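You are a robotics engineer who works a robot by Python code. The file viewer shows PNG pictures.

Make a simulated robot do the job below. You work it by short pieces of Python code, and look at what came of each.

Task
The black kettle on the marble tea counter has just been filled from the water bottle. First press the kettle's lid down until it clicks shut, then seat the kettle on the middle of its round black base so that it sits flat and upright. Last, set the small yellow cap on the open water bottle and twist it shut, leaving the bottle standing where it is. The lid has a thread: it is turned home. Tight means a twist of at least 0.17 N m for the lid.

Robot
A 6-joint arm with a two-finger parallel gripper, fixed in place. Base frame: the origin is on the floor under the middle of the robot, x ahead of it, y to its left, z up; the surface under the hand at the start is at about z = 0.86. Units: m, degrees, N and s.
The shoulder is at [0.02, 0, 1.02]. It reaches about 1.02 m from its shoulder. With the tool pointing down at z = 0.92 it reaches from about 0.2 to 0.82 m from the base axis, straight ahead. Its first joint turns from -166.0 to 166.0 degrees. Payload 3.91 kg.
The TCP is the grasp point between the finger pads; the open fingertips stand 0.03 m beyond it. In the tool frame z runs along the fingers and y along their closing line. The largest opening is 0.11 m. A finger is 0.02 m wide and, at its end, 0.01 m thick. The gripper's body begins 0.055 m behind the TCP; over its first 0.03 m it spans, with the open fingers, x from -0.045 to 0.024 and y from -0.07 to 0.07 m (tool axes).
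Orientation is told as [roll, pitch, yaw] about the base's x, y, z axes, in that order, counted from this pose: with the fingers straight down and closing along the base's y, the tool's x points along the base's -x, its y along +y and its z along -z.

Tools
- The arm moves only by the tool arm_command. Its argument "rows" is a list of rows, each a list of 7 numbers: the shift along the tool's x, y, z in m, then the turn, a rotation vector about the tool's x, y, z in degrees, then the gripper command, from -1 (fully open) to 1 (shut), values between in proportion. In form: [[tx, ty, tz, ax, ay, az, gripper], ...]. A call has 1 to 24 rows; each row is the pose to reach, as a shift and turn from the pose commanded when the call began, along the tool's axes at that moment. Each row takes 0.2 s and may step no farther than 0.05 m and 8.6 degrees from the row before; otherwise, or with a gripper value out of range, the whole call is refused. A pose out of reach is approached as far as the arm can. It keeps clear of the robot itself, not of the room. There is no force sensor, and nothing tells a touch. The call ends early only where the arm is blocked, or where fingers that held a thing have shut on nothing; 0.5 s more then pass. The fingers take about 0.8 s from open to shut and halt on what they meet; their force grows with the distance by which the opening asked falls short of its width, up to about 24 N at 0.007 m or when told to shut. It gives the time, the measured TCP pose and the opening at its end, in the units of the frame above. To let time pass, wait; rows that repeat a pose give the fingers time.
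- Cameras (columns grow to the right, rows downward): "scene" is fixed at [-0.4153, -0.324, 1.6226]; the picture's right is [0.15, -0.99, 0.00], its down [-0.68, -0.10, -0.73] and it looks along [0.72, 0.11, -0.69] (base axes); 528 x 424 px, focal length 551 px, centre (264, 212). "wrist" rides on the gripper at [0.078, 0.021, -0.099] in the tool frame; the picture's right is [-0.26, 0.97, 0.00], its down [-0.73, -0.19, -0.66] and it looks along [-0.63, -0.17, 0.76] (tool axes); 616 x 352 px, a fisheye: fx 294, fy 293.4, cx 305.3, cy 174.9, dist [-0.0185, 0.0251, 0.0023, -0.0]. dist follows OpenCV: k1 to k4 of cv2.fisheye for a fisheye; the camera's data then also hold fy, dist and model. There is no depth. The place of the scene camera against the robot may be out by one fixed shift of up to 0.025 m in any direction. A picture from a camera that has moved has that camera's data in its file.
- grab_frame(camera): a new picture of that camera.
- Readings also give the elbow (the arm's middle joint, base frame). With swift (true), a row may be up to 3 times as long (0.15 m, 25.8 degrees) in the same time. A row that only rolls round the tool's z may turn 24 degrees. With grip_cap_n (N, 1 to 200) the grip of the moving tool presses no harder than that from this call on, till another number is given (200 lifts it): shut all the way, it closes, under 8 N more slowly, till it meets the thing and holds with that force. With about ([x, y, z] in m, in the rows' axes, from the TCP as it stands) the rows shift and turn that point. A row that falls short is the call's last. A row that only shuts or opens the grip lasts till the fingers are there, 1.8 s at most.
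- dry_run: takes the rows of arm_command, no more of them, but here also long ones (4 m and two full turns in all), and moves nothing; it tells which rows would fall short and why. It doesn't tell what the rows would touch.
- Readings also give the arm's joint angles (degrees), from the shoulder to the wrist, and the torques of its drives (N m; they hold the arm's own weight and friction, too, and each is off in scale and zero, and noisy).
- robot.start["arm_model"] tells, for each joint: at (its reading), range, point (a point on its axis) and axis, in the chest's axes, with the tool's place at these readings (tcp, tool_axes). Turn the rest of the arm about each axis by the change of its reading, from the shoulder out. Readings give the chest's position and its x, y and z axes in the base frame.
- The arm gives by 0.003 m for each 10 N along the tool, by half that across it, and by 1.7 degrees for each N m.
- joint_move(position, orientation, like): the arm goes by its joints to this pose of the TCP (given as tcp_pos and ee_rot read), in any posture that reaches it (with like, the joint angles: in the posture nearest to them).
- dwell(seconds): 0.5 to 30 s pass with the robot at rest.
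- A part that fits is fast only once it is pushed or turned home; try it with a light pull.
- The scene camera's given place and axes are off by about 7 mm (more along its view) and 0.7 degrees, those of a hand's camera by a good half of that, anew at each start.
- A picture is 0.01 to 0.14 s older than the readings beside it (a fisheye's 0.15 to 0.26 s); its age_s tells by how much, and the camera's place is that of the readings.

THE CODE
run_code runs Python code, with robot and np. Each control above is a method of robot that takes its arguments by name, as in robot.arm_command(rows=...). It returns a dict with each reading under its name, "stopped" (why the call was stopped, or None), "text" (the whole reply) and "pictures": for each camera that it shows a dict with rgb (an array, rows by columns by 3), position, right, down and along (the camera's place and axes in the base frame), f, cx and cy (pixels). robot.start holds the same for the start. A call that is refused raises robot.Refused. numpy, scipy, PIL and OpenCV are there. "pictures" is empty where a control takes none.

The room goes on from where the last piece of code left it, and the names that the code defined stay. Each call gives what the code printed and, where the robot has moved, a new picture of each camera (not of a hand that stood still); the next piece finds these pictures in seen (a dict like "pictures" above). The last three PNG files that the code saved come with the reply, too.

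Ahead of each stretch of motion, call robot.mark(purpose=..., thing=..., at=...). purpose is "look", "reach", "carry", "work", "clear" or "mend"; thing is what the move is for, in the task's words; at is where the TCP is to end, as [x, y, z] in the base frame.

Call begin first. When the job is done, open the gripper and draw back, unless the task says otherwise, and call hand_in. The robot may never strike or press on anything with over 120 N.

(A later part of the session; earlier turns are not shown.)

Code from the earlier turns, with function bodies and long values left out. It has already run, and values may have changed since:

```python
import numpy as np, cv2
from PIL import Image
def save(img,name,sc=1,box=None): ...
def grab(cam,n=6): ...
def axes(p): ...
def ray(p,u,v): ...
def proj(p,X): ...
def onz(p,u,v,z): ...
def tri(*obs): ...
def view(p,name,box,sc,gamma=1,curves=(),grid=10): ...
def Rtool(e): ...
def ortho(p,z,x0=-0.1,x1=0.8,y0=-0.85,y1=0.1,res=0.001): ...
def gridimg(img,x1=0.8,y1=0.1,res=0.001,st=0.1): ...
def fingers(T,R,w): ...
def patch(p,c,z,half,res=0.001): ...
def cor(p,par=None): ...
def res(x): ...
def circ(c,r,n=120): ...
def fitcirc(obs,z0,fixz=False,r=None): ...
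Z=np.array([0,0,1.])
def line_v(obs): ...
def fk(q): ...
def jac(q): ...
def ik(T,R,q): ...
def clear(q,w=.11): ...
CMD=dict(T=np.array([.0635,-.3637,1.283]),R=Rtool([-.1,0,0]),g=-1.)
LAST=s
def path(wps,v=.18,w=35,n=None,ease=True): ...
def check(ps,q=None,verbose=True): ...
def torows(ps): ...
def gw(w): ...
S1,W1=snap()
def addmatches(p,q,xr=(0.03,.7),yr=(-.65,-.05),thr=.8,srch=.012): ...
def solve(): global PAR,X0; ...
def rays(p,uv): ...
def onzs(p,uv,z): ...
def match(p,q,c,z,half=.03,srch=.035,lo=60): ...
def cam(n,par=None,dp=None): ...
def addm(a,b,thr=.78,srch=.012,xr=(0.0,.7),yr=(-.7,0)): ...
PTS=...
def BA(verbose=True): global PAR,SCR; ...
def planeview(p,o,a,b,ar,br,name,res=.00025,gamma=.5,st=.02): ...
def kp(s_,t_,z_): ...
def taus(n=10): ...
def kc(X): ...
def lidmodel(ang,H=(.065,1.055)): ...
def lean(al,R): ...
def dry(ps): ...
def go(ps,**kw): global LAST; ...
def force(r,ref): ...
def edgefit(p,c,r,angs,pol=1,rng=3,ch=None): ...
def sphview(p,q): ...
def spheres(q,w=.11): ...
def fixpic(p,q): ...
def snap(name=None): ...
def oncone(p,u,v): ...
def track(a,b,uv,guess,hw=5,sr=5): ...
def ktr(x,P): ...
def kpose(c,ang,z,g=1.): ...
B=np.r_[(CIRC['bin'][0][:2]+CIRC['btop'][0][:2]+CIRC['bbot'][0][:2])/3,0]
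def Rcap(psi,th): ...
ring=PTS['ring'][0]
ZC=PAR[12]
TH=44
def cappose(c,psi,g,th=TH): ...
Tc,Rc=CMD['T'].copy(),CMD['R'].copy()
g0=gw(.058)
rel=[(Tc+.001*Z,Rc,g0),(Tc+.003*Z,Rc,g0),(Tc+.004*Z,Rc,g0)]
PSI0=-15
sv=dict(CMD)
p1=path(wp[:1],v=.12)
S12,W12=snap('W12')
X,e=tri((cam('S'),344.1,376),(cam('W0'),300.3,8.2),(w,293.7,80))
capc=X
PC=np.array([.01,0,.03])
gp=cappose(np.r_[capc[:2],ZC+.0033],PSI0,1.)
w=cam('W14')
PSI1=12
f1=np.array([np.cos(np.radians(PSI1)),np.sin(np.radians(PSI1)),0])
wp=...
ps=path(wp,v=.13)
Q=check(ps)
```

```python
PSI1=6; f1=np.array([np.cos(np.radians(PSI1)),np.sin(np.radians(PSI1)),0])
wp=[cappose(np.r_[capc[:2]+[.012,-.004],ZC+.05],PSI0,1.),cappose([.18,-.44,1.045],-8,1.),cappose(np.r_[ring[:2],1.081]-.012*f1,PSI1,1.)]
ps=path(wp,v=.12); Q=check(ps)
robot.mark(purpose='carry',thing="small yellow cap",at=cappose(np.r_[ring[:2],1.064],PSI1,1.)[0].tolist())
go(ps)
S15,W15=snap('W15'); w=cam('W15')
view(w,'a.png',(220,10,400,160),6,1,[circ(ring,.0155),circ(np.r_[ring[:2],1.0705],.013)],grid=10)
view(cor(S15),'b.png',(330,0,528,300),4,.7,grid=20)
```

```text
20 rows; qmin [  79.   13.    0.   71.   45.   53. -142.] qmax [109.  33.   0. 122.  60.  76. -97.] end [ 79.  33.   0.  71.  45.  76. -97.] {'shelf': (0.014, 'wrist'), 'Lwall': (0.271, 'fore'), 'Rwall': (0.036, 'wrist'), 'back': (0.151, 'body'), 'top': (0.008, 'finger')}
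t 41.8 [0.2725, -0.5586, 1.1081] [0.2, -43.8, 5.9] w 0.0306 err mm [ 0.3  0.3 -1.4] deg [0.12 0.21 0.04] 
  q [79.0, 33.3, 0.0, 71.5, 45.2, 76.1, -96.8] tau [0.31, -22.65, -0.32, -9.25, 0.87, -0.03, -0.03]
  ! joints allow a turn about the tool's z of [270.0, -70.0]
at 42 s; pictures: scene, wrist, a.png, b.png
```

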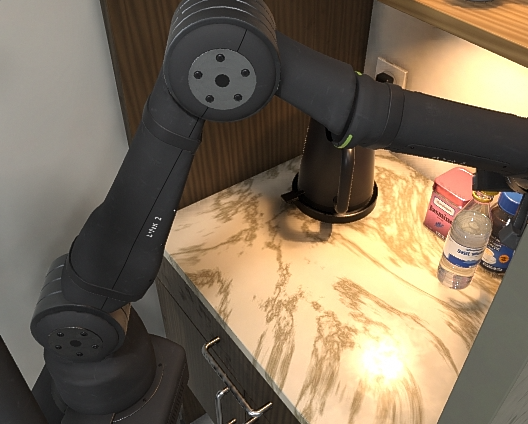

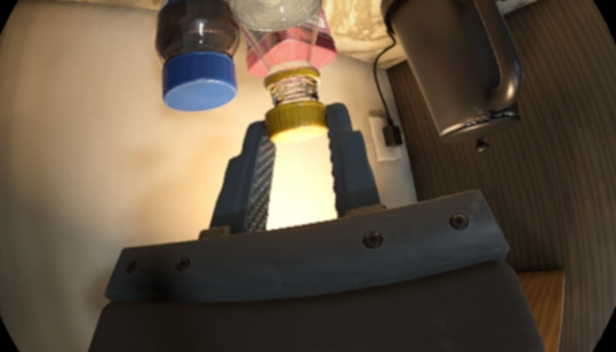

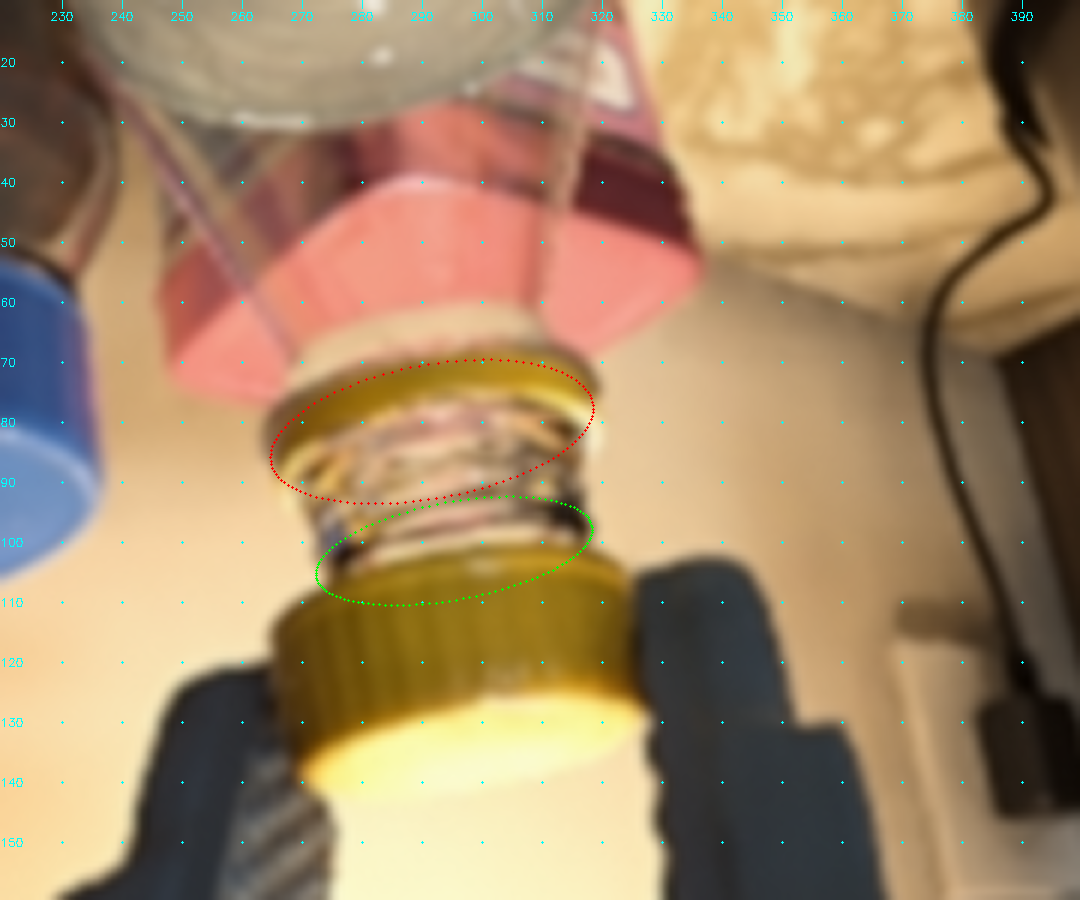

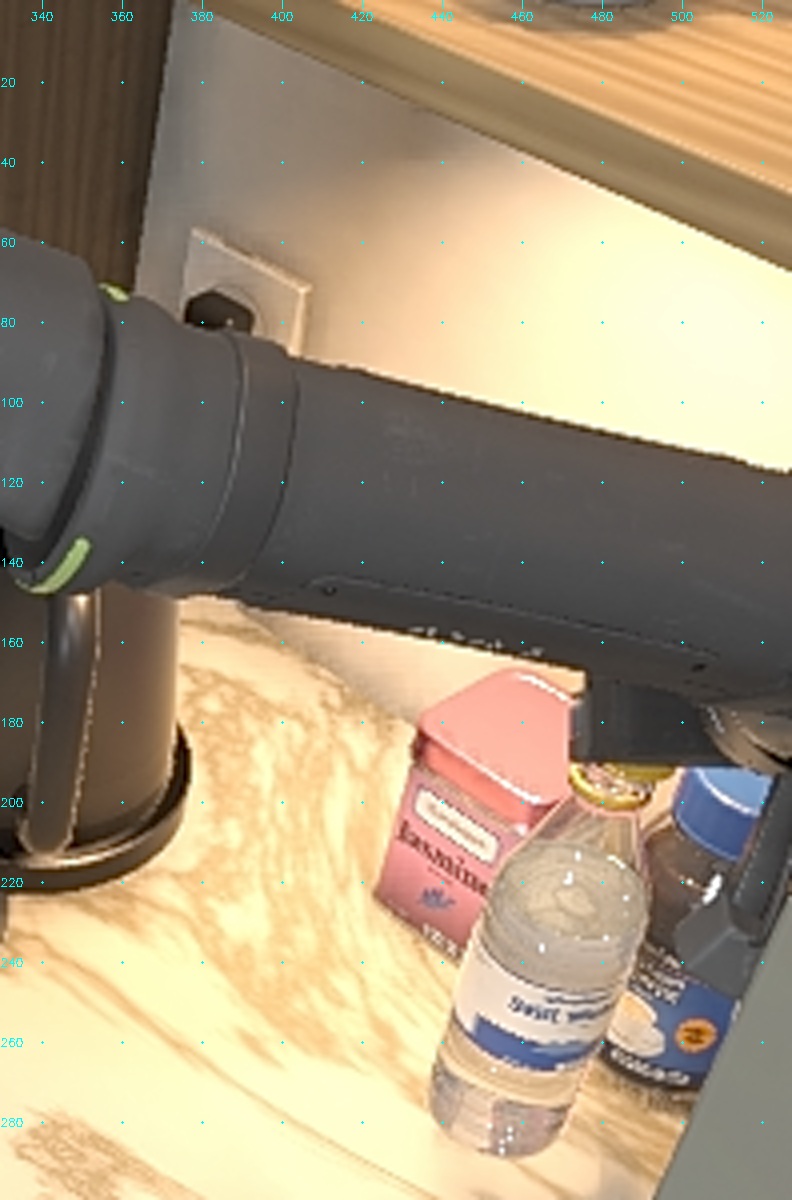

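```python
w=cam('W15'); cpos=w['T']+w['R']@PC; print(cpos)
bl=w['rgbf'][...,2].astype(np.float32)
e=edgefit(w,cpos,.0153,np.arange(110,230,8),ch=bl); print('cap',fitcirc([(w,*a) for a in e],cpos[2]-.0003,True,.0153),fitcirc([(w,*a) for a in e],cpos[2]-.0003,True))
e2=edgefit(w,ring-.0015*Z,.0157,np.arange(85,262,8),ch=bl)
for z in(1.055,1.056,1.057,1.058): print('ring',z,fitcirc([(w,*a) for a in e2],z,True))
obs=[(w,*a) for a in e2]
for n in('S','W0','W7','W8'):
    p=cam(n); az=np.degrees(np.arctan2(*(p['position']-ring)[[1,0]])); yl=(p['rgbf'][...,2]-p['rgbf'][...,1]).astype(np.float32)
    ee=edgefit(p,ring-.0015*Z,.0157,az+np.arange(-90,91,15),ch=yl,rng=4); obs+=[(p,*a) for a in ee]; print(n,len(ee),fitcirc([(p,*a) for a in ee],1.0567,True,.0158))
print(fitcirc(obs,1.0567))
ims=[]
for n,bx in(('S',(466,176,502,212)),('W7',(0,280,36,316)),('W8',(580,280,616,316))):
    view(cam(n),'a.png',bx,12,1,[circ(ring-.0015*Z,.0157),circ(ring+.0015*Z,.0157),circ(np.r_[ring[:2],1.0715],.0125)],grid=5); ims.append(np.array(Image.open('a.png')))
Image.fromarray(np.hstack(ims)).save('a.png')
view(w,'b.png',(250,55,340,150),11,1,[circ(ring-.0015*Z,.0157),circ(cpos,.0153),circ(cpos+.012*Z,.0148)],grid=10)
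```

```text
[ 0.286  -0.5571  1.0797]
cap (array([ 0.2881, -0.5569,  1.0794,  0.0153]), np.float64(0.00041457231741684475)) (array([ 0.2888, -0.5571,  1.0794,  0.016 ]), np.float64(0.00034093968957138107))
ring 1.055 (array([ 0.3031, -0.5564,  1.055 ,  0.0174]), np.float64(0.0017494870956190553))
ring 1.056 (array([ 0.3009, -0.5563,  1.056 ,  0.0172]), np.float64(0.001725717008779))
ring 1.057 (array([ 0.2987, -0.5562,  1.057 ,  0.017 ]), np.float64(0.0017019469218468655))
ring 1.058 (array([ 0.2966, -0.5561,  1.058 ,  0.0167]), np.float64(0.0016781768348755124))
S 12 (array([ 0.2977, -0.5558,  1.0567,  0.0158]), np.float64(0.0005501258698128522))
W0 13 (array([ 0.2963, -0.5556,  1.0567,  0.0158]), np.float64(0.0018690531562907536))
W7 13 (array([ 0.298 , -0.5553,  1.0567,  0.0158]), np.float64(0.002398768327908106))
W8 7 (array([ 0.2964, -0.5574,  1.0567,  0.0158]), np.float64(0.00014868731479147565))
(array([ 0.2979, -0.5562,  1.0569,  0.0165]), np.float64(0.0026387897611165126))
at 42 s; pictures: a.png, b.png
```

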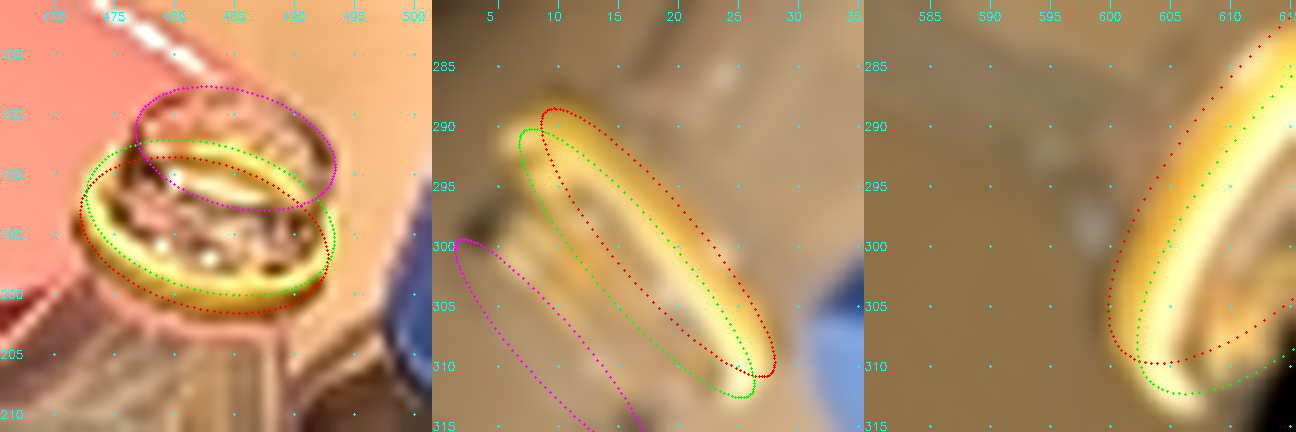

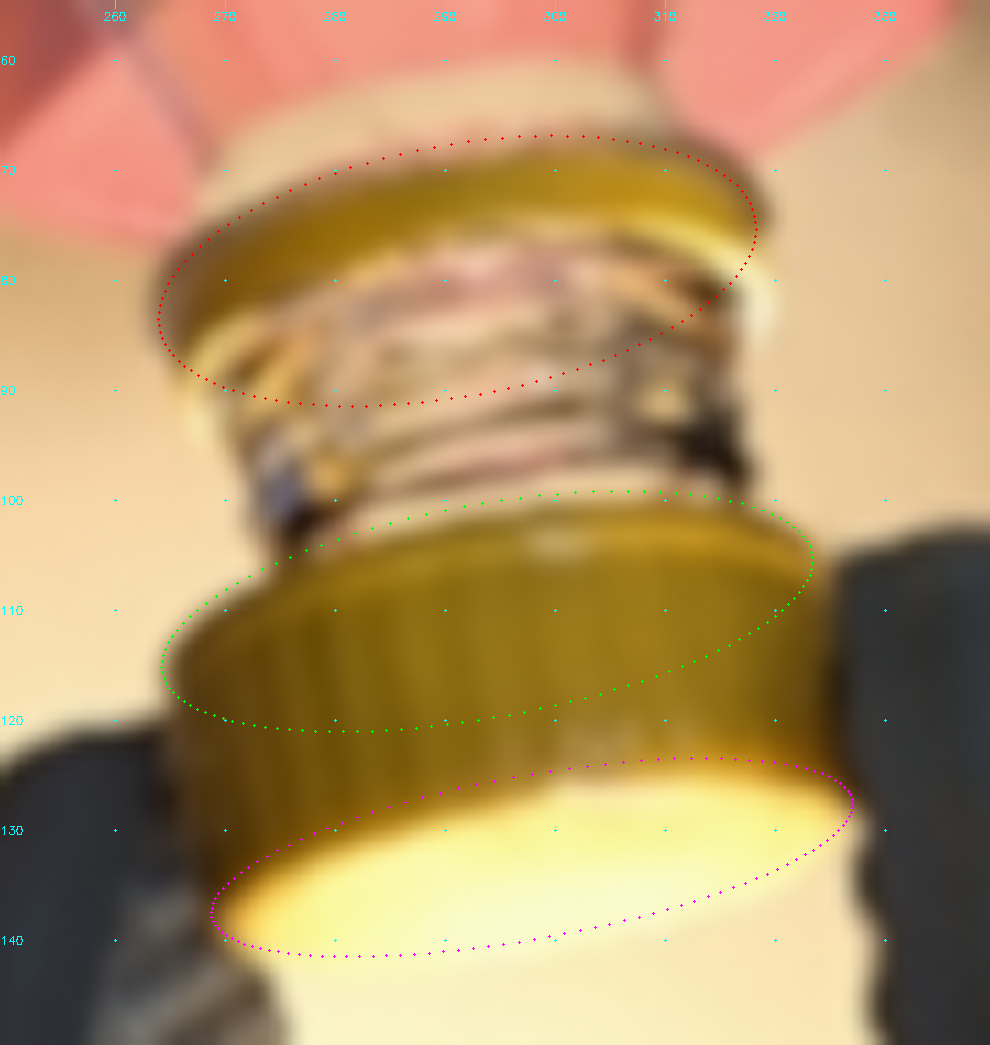

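```python
AX=np.array([.2975,-.556])
PC=np.array([.01,0,.03])+Rcap(0,TH).T@np.array([.001,0,0])
ps=path([cappose(np.r_[AX-.002*f1[:2],1.078],PSI1,1.),cappose(np.r_[AX,1.073],PSI1,1.)],v=.025); check(ps)
go(ps)
S16,W16=snap('W16'); w=cam('W16'); cpos=w['T']+w['R']@PC; print(cpos)
view(w,'a.png',(250,60,340,155),11,1,[circ(np.r_[AX,1.0567],.016),circ(cpos,.0153)],grid=10)
view(cor(S16),'b.png',(430,160,528,300),7,.8,grid=10)
```

```text
6 rows; qmin [ 78.  33.   0.  71.  45.  75. -97.] qmax [ 79.  34.   0.  72.  46.  76. -97.] end [ 78.  34.   0.  72.  46.  75. -97.] {'shelf': (0.014, 'wrist'), 'Lwall': (0.3, 'fore'), 'Rwall': (0.037, 'wrist'), 'back': (0.144, 'body'), 'top': (0.215, 'finger')}
t 43.3 [0.2825, -0.5576, 1.1011] [0.3, -43.9, 5.9] w 0.0306 err mm [-0.4 -0.1 -0.4] deg [0.2  0.12 0.11] 
  q [78.0, 33.9, 0.0, 71.7, 45.6, 74.8, -96.7] tau [0.14, -20.85, -0.34, -8.21, 0.42, -0.19, -0.06]
  ! joints allow a turn about the tool's z of [270.0, -70.0]
[ 0.2975 -0.5565  1.0725]
at 43 s; pictures: scene, wrist, a.png, b.png
```

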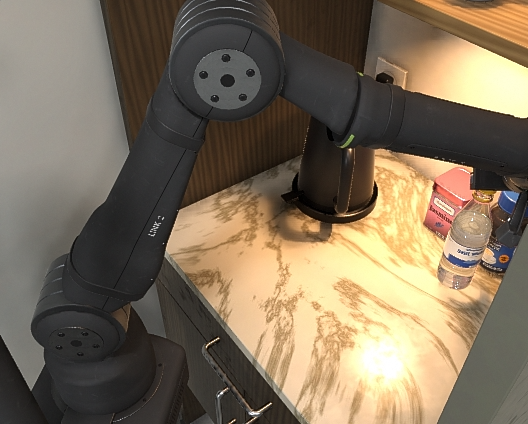

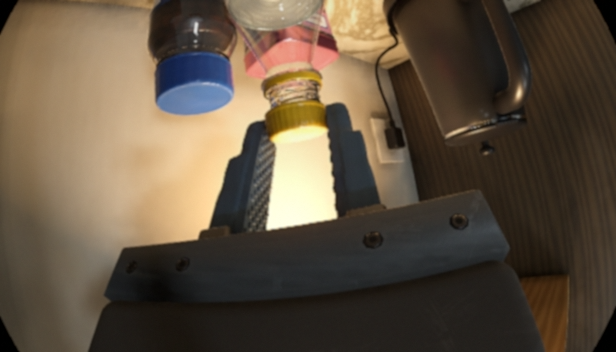

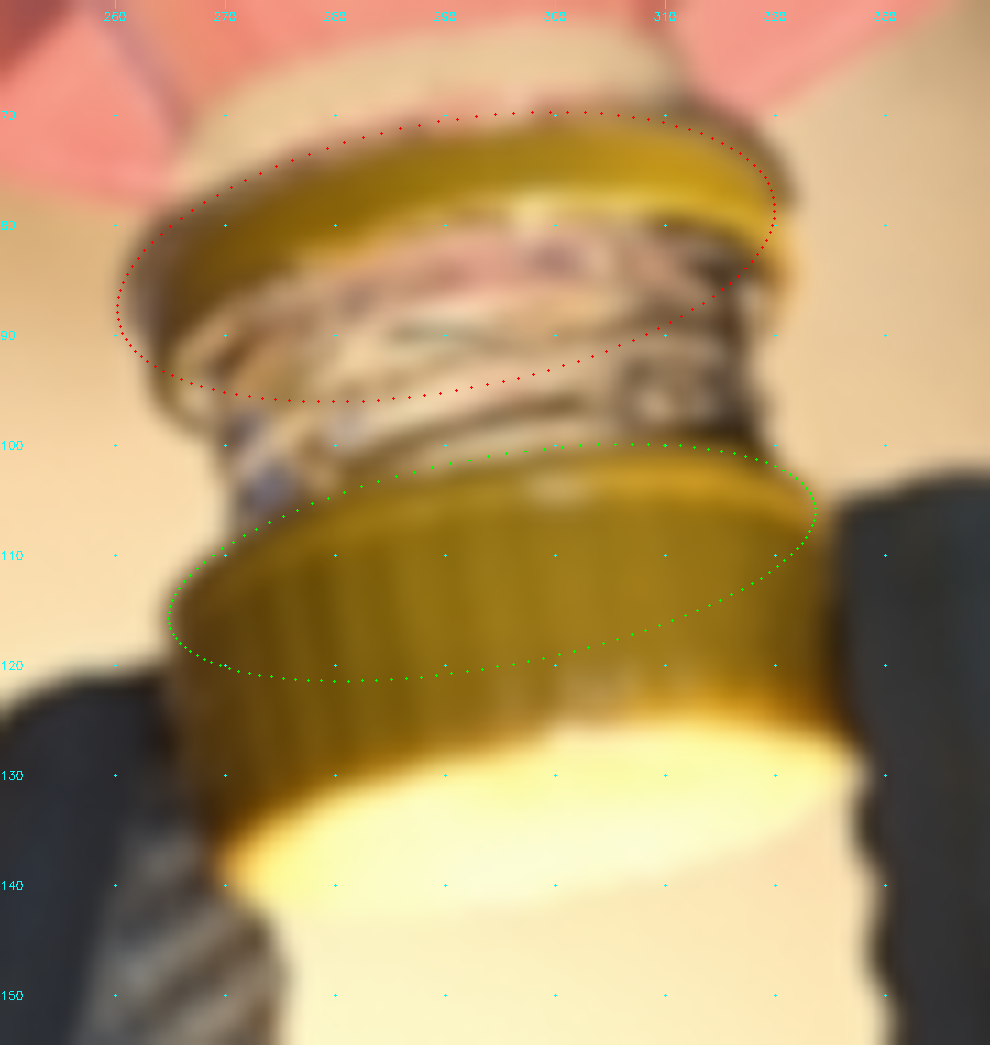

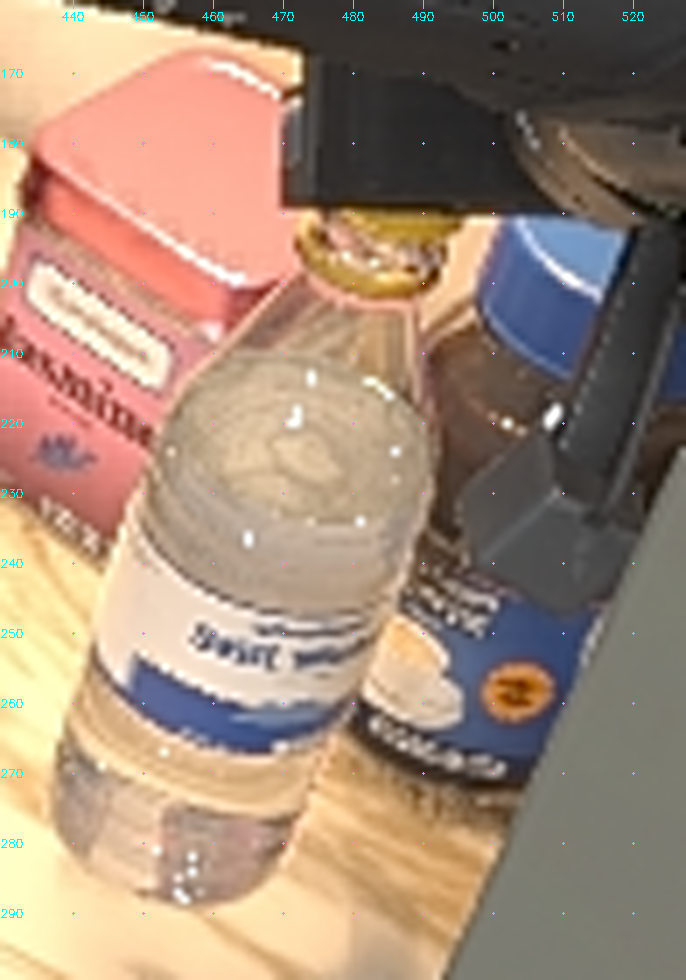

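```python
AX=np.array([.2975,-.5554]); ref=LAST
go(path([cappose(np.r_[AX,1.0625],PSI1,1.)],v=.02)); print(force(LAST,ref))
def look(n):
    global w,cpos
    a,b=snap('W%d'%n); globals()['S%d'%n]=a; w=cam('W%d'%n); cpos=w['T']+w['R']@PC; print('cap point',cpos,'label',track(S1,a,(450,256),(450,256),6,8),'ring',track(S1,a,(481,203),(481,203),4,4))
    view(w,'a.png',(240,55,360,165),8,1,[circ(np.r_[AX,1.0567],.016)],grid=10)
    view(cor(a),'b.png',(420,150,528,300),6,.8,grid=10)
look(17)
```

```text
t 44.7 [0.2825, -0.5579, 1.0954] [0.0, -44.3, 6.0] w 0.0306 err mm [-0.4 -1.   4.4] deg [ 0.03 -0.3   0.  ] 
  q [78.1, 34.1, 0.0, 72.5, 46.1, 74.2, -97.8] tau [1.23, -15.16, -0.35, -4.78, -1.13, -0.56, -0.04]
  ! joints allow a turn about the tool's z of [270.0, -70.0]
[-1.5011 -1.0188 -9.3972]
cap point [ 0.2973 -0.5561  1.0667] label (array([450.  , 256.25]), np.float32(0.9744514)) ring (array([480.375, 202.75 ]), np.float32(0.63233227))
at 45 s; pictures: scene, wrist, a.png, b.png
```

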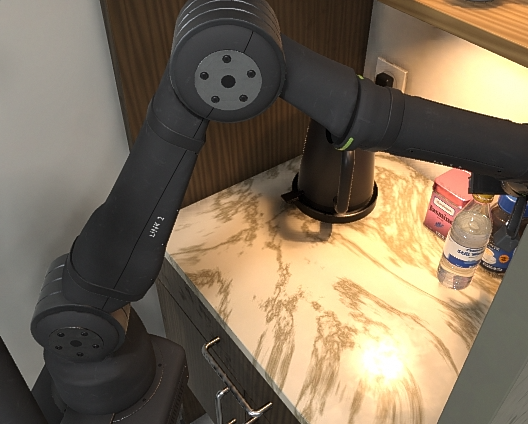

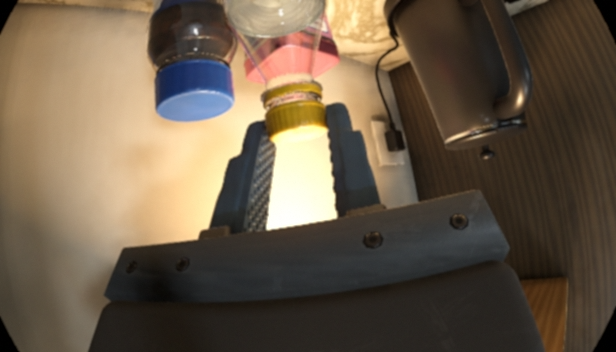

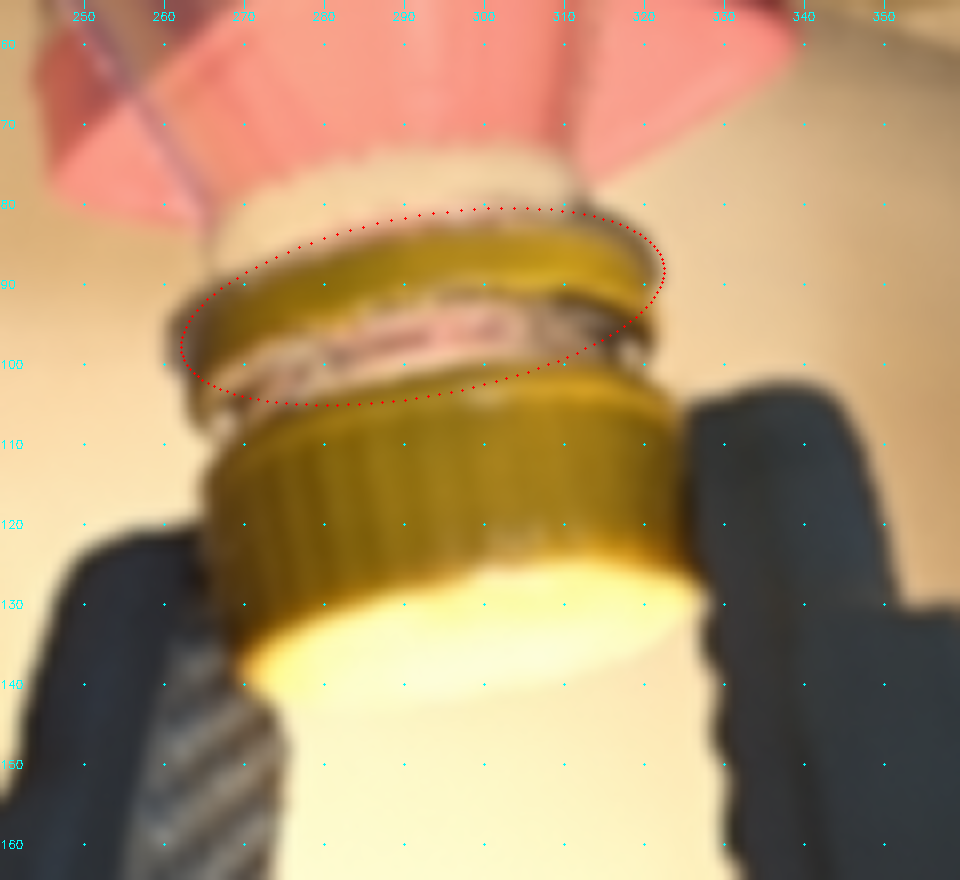

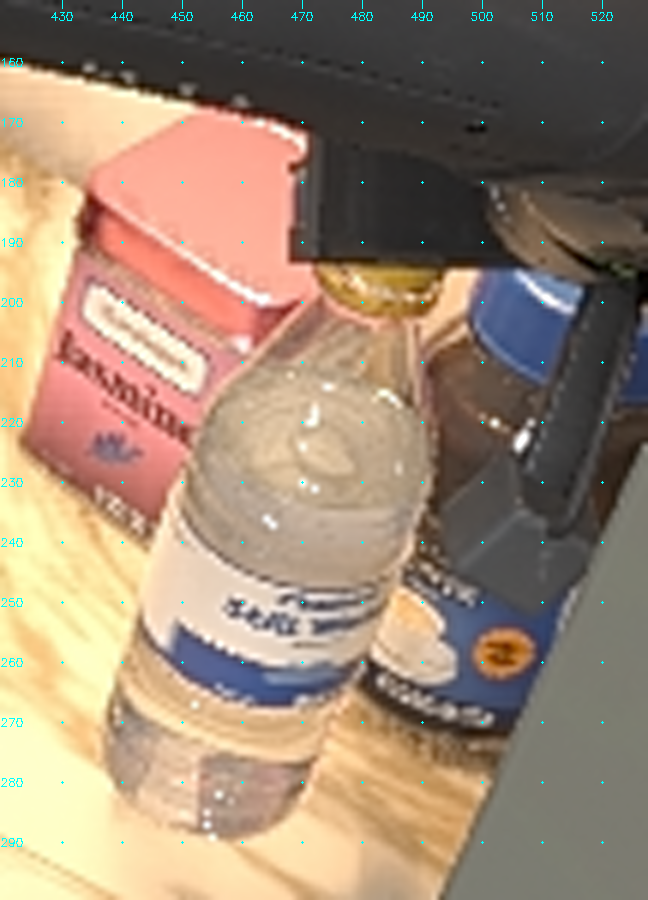

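```python
def arc(p0,p1,z0,z1,g,rate=28,ta=.5):
    Tt=abs(p1-p0)/rate; ta=min(ta,Tt); n=min(24,int(np.ceil((Tt+ta)/.2)))
    tt=np.linspace(0,Tt+ta,n*20+1); vel=np.minimum(1,np.minimum(tt,tt[-1]-tt)/ta+1e-9); ss=np.r_[0,np.cumsum((vel[1:]+vel[:-1])/2)]; ss=ss[20::20]/ss[-1]
    return [cappose(np.r_[AX,z0+(z1-z0)*f],p0+(p1-p0)*f,g) for f in ss]
ps=arc(6,-114,1.0625,1.0615,1.); check(ps)
robot.mark(purpose='work',thing="small yellow cap",at=ps[-1][0].tolist())
go(ps); look(18)
```

```text
24 rows; qmin [ 50.  19.   0.  74. -48.  22. -97.] qmax [78. 34.  0. 95. 48. 73. 86.] end [ 50.  28.   0.  82. -48.  57.  86.] {'shelf': (0.021, 'fore'), 'Lwall': (0.203, 'fore'), 'Rwall': (0.047, 'wrist'), 'back': (0.124, 'body'), 'top': (0.203, 'finger')}
t 49.8 [0.3028, -0.5422, 1.0936] [-0.4, -44.7, -113.5] w 0.0306 err mm [-0.7 -0.2  3.6] deg [-0.53  0.54  0.22] 
  q [50.2, 27.8, 0.0, 82.4, -48.2, 57.5, 85.9] tau [-0.81, -14.84, -0.39, -5.95, 0.85, -0.62, 0.12]
  ! joints allow a turn about the tool's z of [80.0, -250.0]
cap point [ 0.2972 -0.5556  1.065 ] label (array([449.875, 256.   ]), np.float32(0.97747)) ring (array([482.25, 203.  ]), np.float32(0.59075963))
at 50 s; pictures: scene, wrist, a.png, b.png
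```

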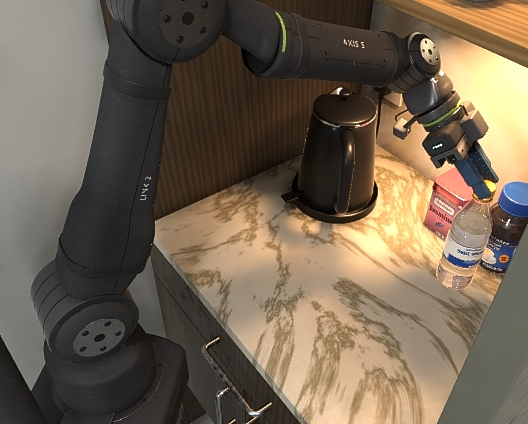

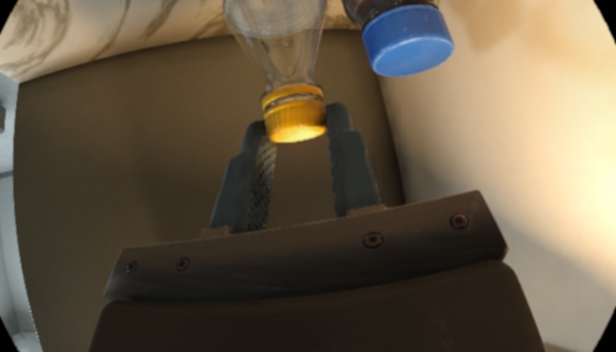

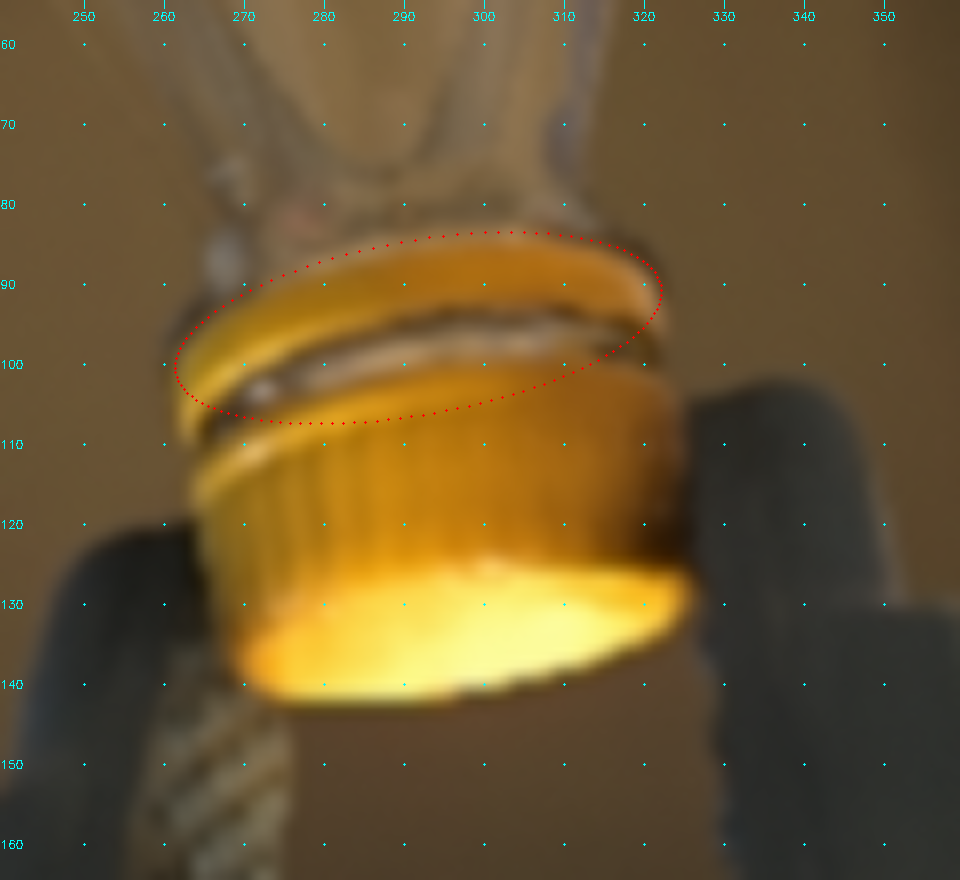

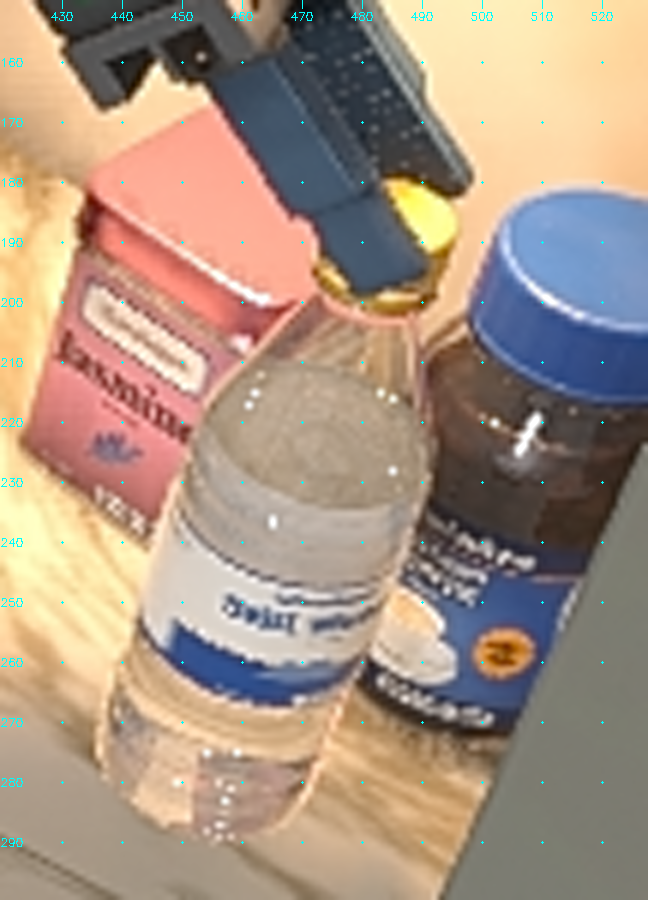

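```python
def regrip(p0,p1,z):
    go_=gw(.047)
    ps=[cappose(np.r_[AX,z+.0008],p0,1.),cappose(np.r_[AX,z+.0008],p0,go_)]+arc(p0,p1,z+.0008,z,go_,rate=40,ta=.4)
    check(ps); return go(ps)
robot.mark(purpose='work',thing="small yellow cap",at=cappose(np.r_[AX,1.0645],12,1.)[0].tolist())
regrip(-114,12,1.0645); look(19)
```

```text
20 rows; qmin [  50.   19.    0.   69.  -47.   23. -101.] qmax [78. 36.  0. 94. 47. 79. 86.] end [  78.   36.    0.   69.   45.   79. -101.] {'shelf': (0.018, 'fore'), 'Lwall': (0.203, 'fore'), 'Rwall': (0.035, 'wrist'), 'back': (0.124, 'body'), 'top': (0.206, 'finger')}
t 54.3 [0.2833, -0.5587, 1.0936] [0.2, -44.0, 11.9] w 0.0463 err mm [ 0.1 -0.3  0.6] deg [0.14 0.03 0.04] 
  q [78.2, 36.4, 0.0, 69.1, 45.0, 79.2, -101.0] tau [0.02, -23.76, -0.24, -9.74, 0.84, 0.17, 0.05]
  ! joints allow a turn about the tool's z of [270.0, -70.0]
cap point [ 0.2973 -0.5561  1.0643] label (array([449.75 , 256.125]), np.float32(0.9732493)) ring (array([480.5  , 202.875]), np.float32(0.82507044))
at 54 s; pictures: scene, wrist, a.png, b.png
```

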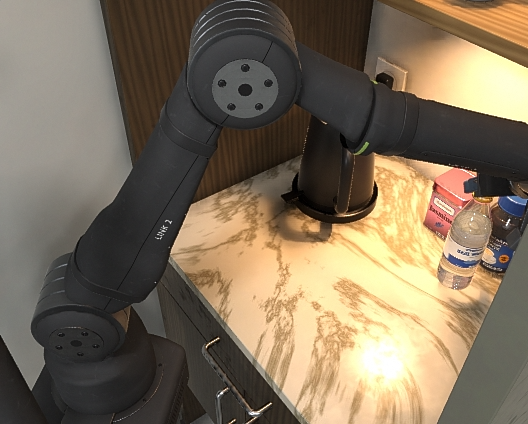

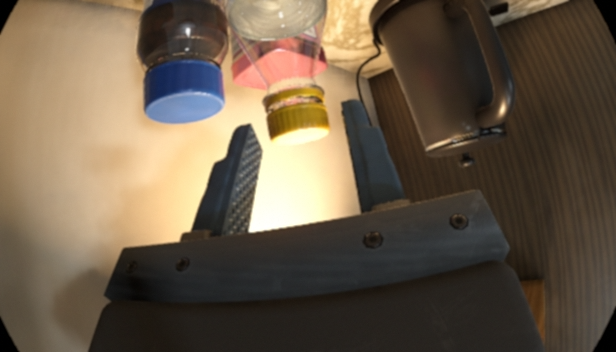

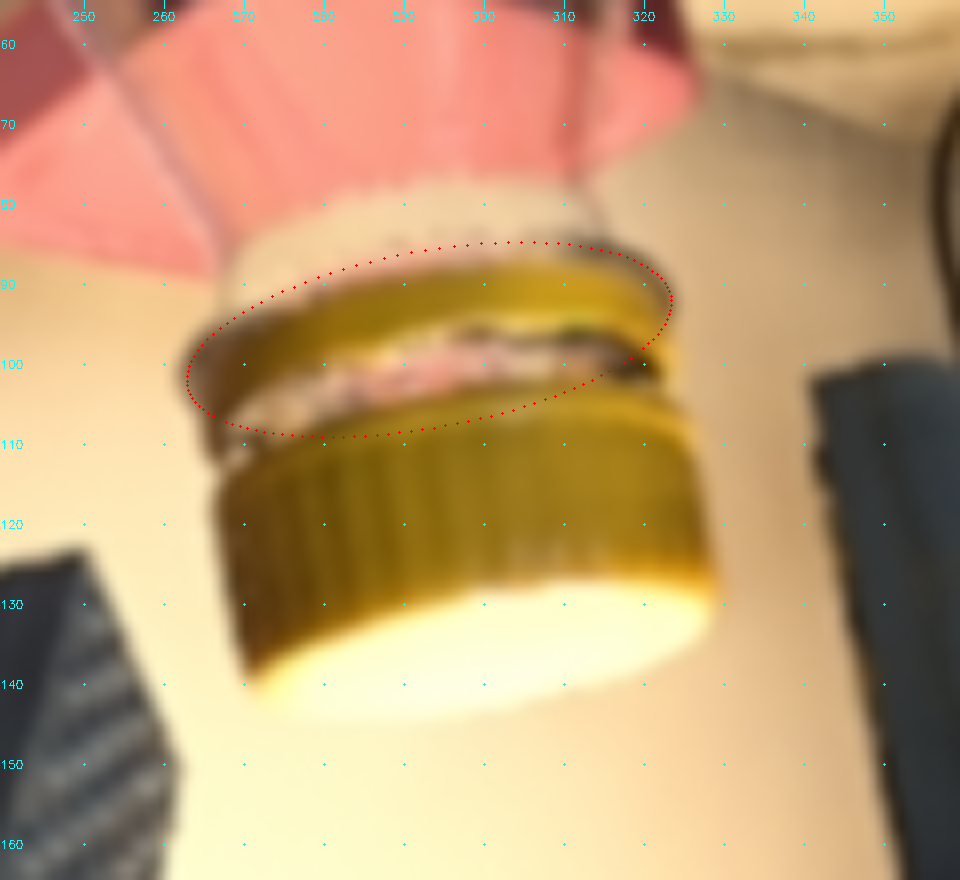

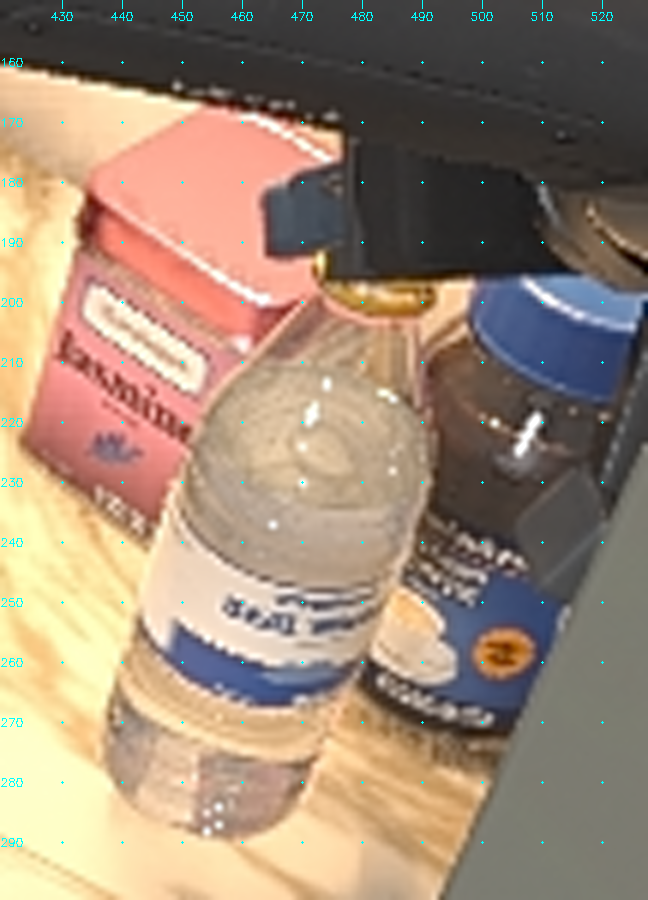

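```python
ps=[cappose(np.r_[AX,1.0645],12,1.),cappose(np.r_[AX,1.0605],12,1.)]+arc(12,-114,1.0595,1.0585,1.,rate=32,ta=.4); check(ps)
robot.mark(purpose='work',thing="small yellow cap",at=ps[-1][0].tolist())
go(ps); look(20)
```

```text
24 rows; qmin [  50.   19.    0.   69.  -48.   22. -101.] qmax [78. 36.  0. 95. 48. 79. 86.] end [ 50.  28.   0.  83. -48.  57.  86.] {'shelf': (0.023, 'fore'), 'Lwall': (0.203, 'fore'), 'Rwall': (0.035, 'wrist'), 'back': (0.124, 'body'), 'top': (0.2, 'finger')}
t 59.9 [0.3039, -0.5417, 1.091] [0.1, -44.6, -113.9] w 0.0302 err mm [0.4 0.3 4. ] deg [-0.58  0.18  0.17] 
  q [50.2, 27.9, 0.0, 82.5, -48.4, 57.2, 86.5] tau [-1.42, -12.23, -0.36, -4.4, 1.38, -0.5, 0.17]
  ! joints allow a turn about the tool's z of [80.0, -260.0]
cap point [ 0.2982 -0.5556  1.0631] label (array([450., 256.]), np.float32(0.98875177)) ring (array([483.   , 203.125]), np.float32(0.5046392))
at 60 s; pictures: scene, wrist, a.png, b.png
```

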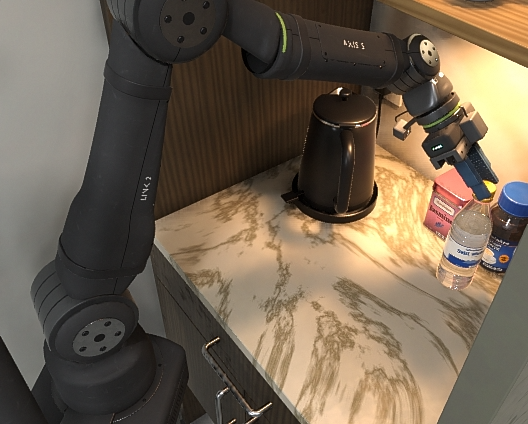

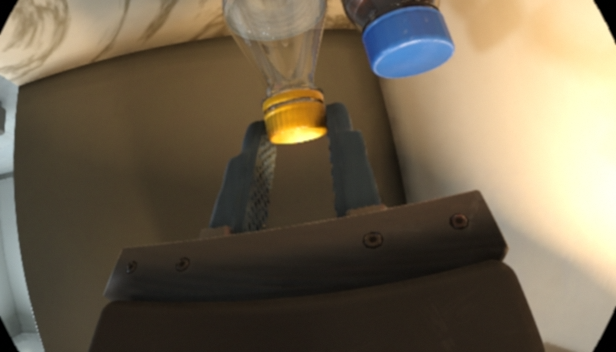

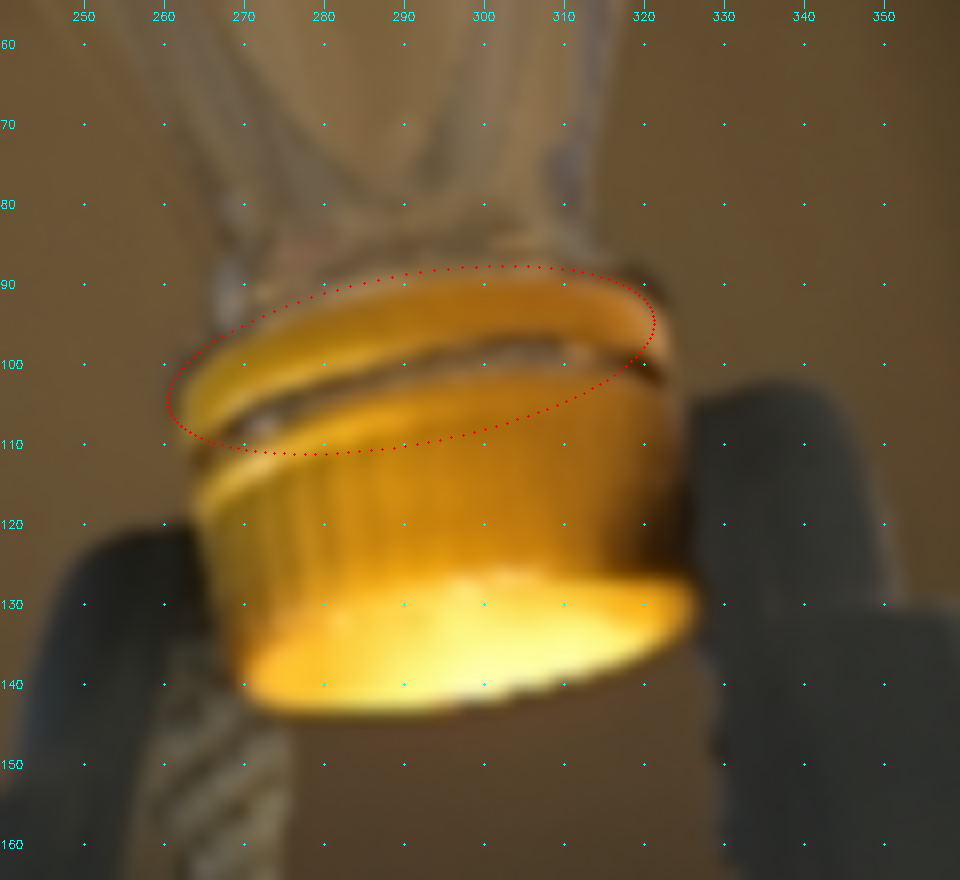

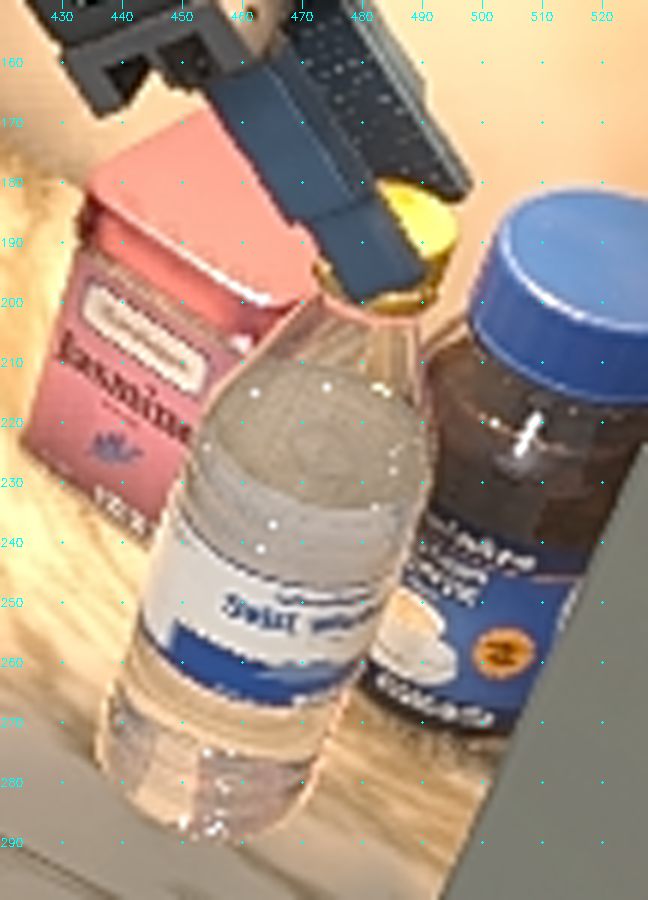

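```python
robot.mark(purpose='work',thing="small yellow cap",at=cappose(np.r_[AX,1.064],12,1.)[0].tolist())
regrip(-114,12,1.0638); look(21)
ps=[cappose(np.r_[AX,1.0638],12,1.),cappose(np.r_[AX,1.059],12,1.)]+arc(12,-48,1.0578,1.0573,1.,rate=30,ta=.4); check(ps)
robot.mark(purpose='work',thing="small yellow cap",at=ps[-1][0].tolist())
go(ps); look(22)
```

```text
20 rows; qmin [  50.   19.    0.   69.  -47.   23. -101.] qmax [78. 36.  0. 94. 48. 79. 86.] end [  78.   36.    0.   69.   45.   79. -101.] {'shelf': (0.018, 'fore'), 'Lwall': (0.203, 'fore'), 'Rwall': (0.035, 'wrist'), 'back': (0.124, 'body'), 'top': (0.206, 'finger')}
t 64.7 [0.2823, -0.5601, 1.0901] [-0.1, -43.7, 12.1] w 0.0474 err mm [-0.9 -1.7 -2.2] deg [-0.13  0.28  0.03] 
  q [78.1, 36.3, 0.0, 69.3, 44.8, 78.8, -101.1] tau [-0.02, -23.25, -0.38, -9.4, 0.71, 0.13, -0.01]
  ! joints allow a turn about the tool's z of [270.0, -70.0]
cap point [ 0.297  -0.557   1.0624] label (array([449.875, 256.   ]), np.float32(0.9848608)) ring (array([480.75 , 202.875]), np.float32(0.87218314))
14 rows; qmin [  69.   20.    0.   69.   32.   27. -102.] qmax [ 78.  36.   0.  94.  48.  79. -44.] end [ 69.  20.   0.  94.  32.  27. -44.] {'shelf': (0.031, 'wrist'), 'Lwall': (0.246, 'fore'), 'Rwall': (0.035, 'wrist'), 'back': (0.138, 'body'), 'top': (0.199, 'finger')}
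t 68.3 [0.2883, -0.5467, 1.0912] [-0.3, -44.7, -47.7] w 0.0304 err mm [ 0.6 -2.2  5.4] deg [-0.66 -0.31  0.09] 
  q [68.7, 20.1, 0.0, 93.6, 32.4, 27.4, -44.6] tau [-0.45, -9.1, -0.36, -3.75, -0.14, 0.77, 0.07]
  ! joints allow a turn about the tool's z of [210.0, -130.0]
cap point [ 0.2975 -0.557   1.0624] label (array([444.75, 251.75]), np.float32(0.65778035)) ring (array([480.375, 203.   ]), np.float32(0.6784647))
at 68 s; pictures: scene, wrist, a.png, b.png
```

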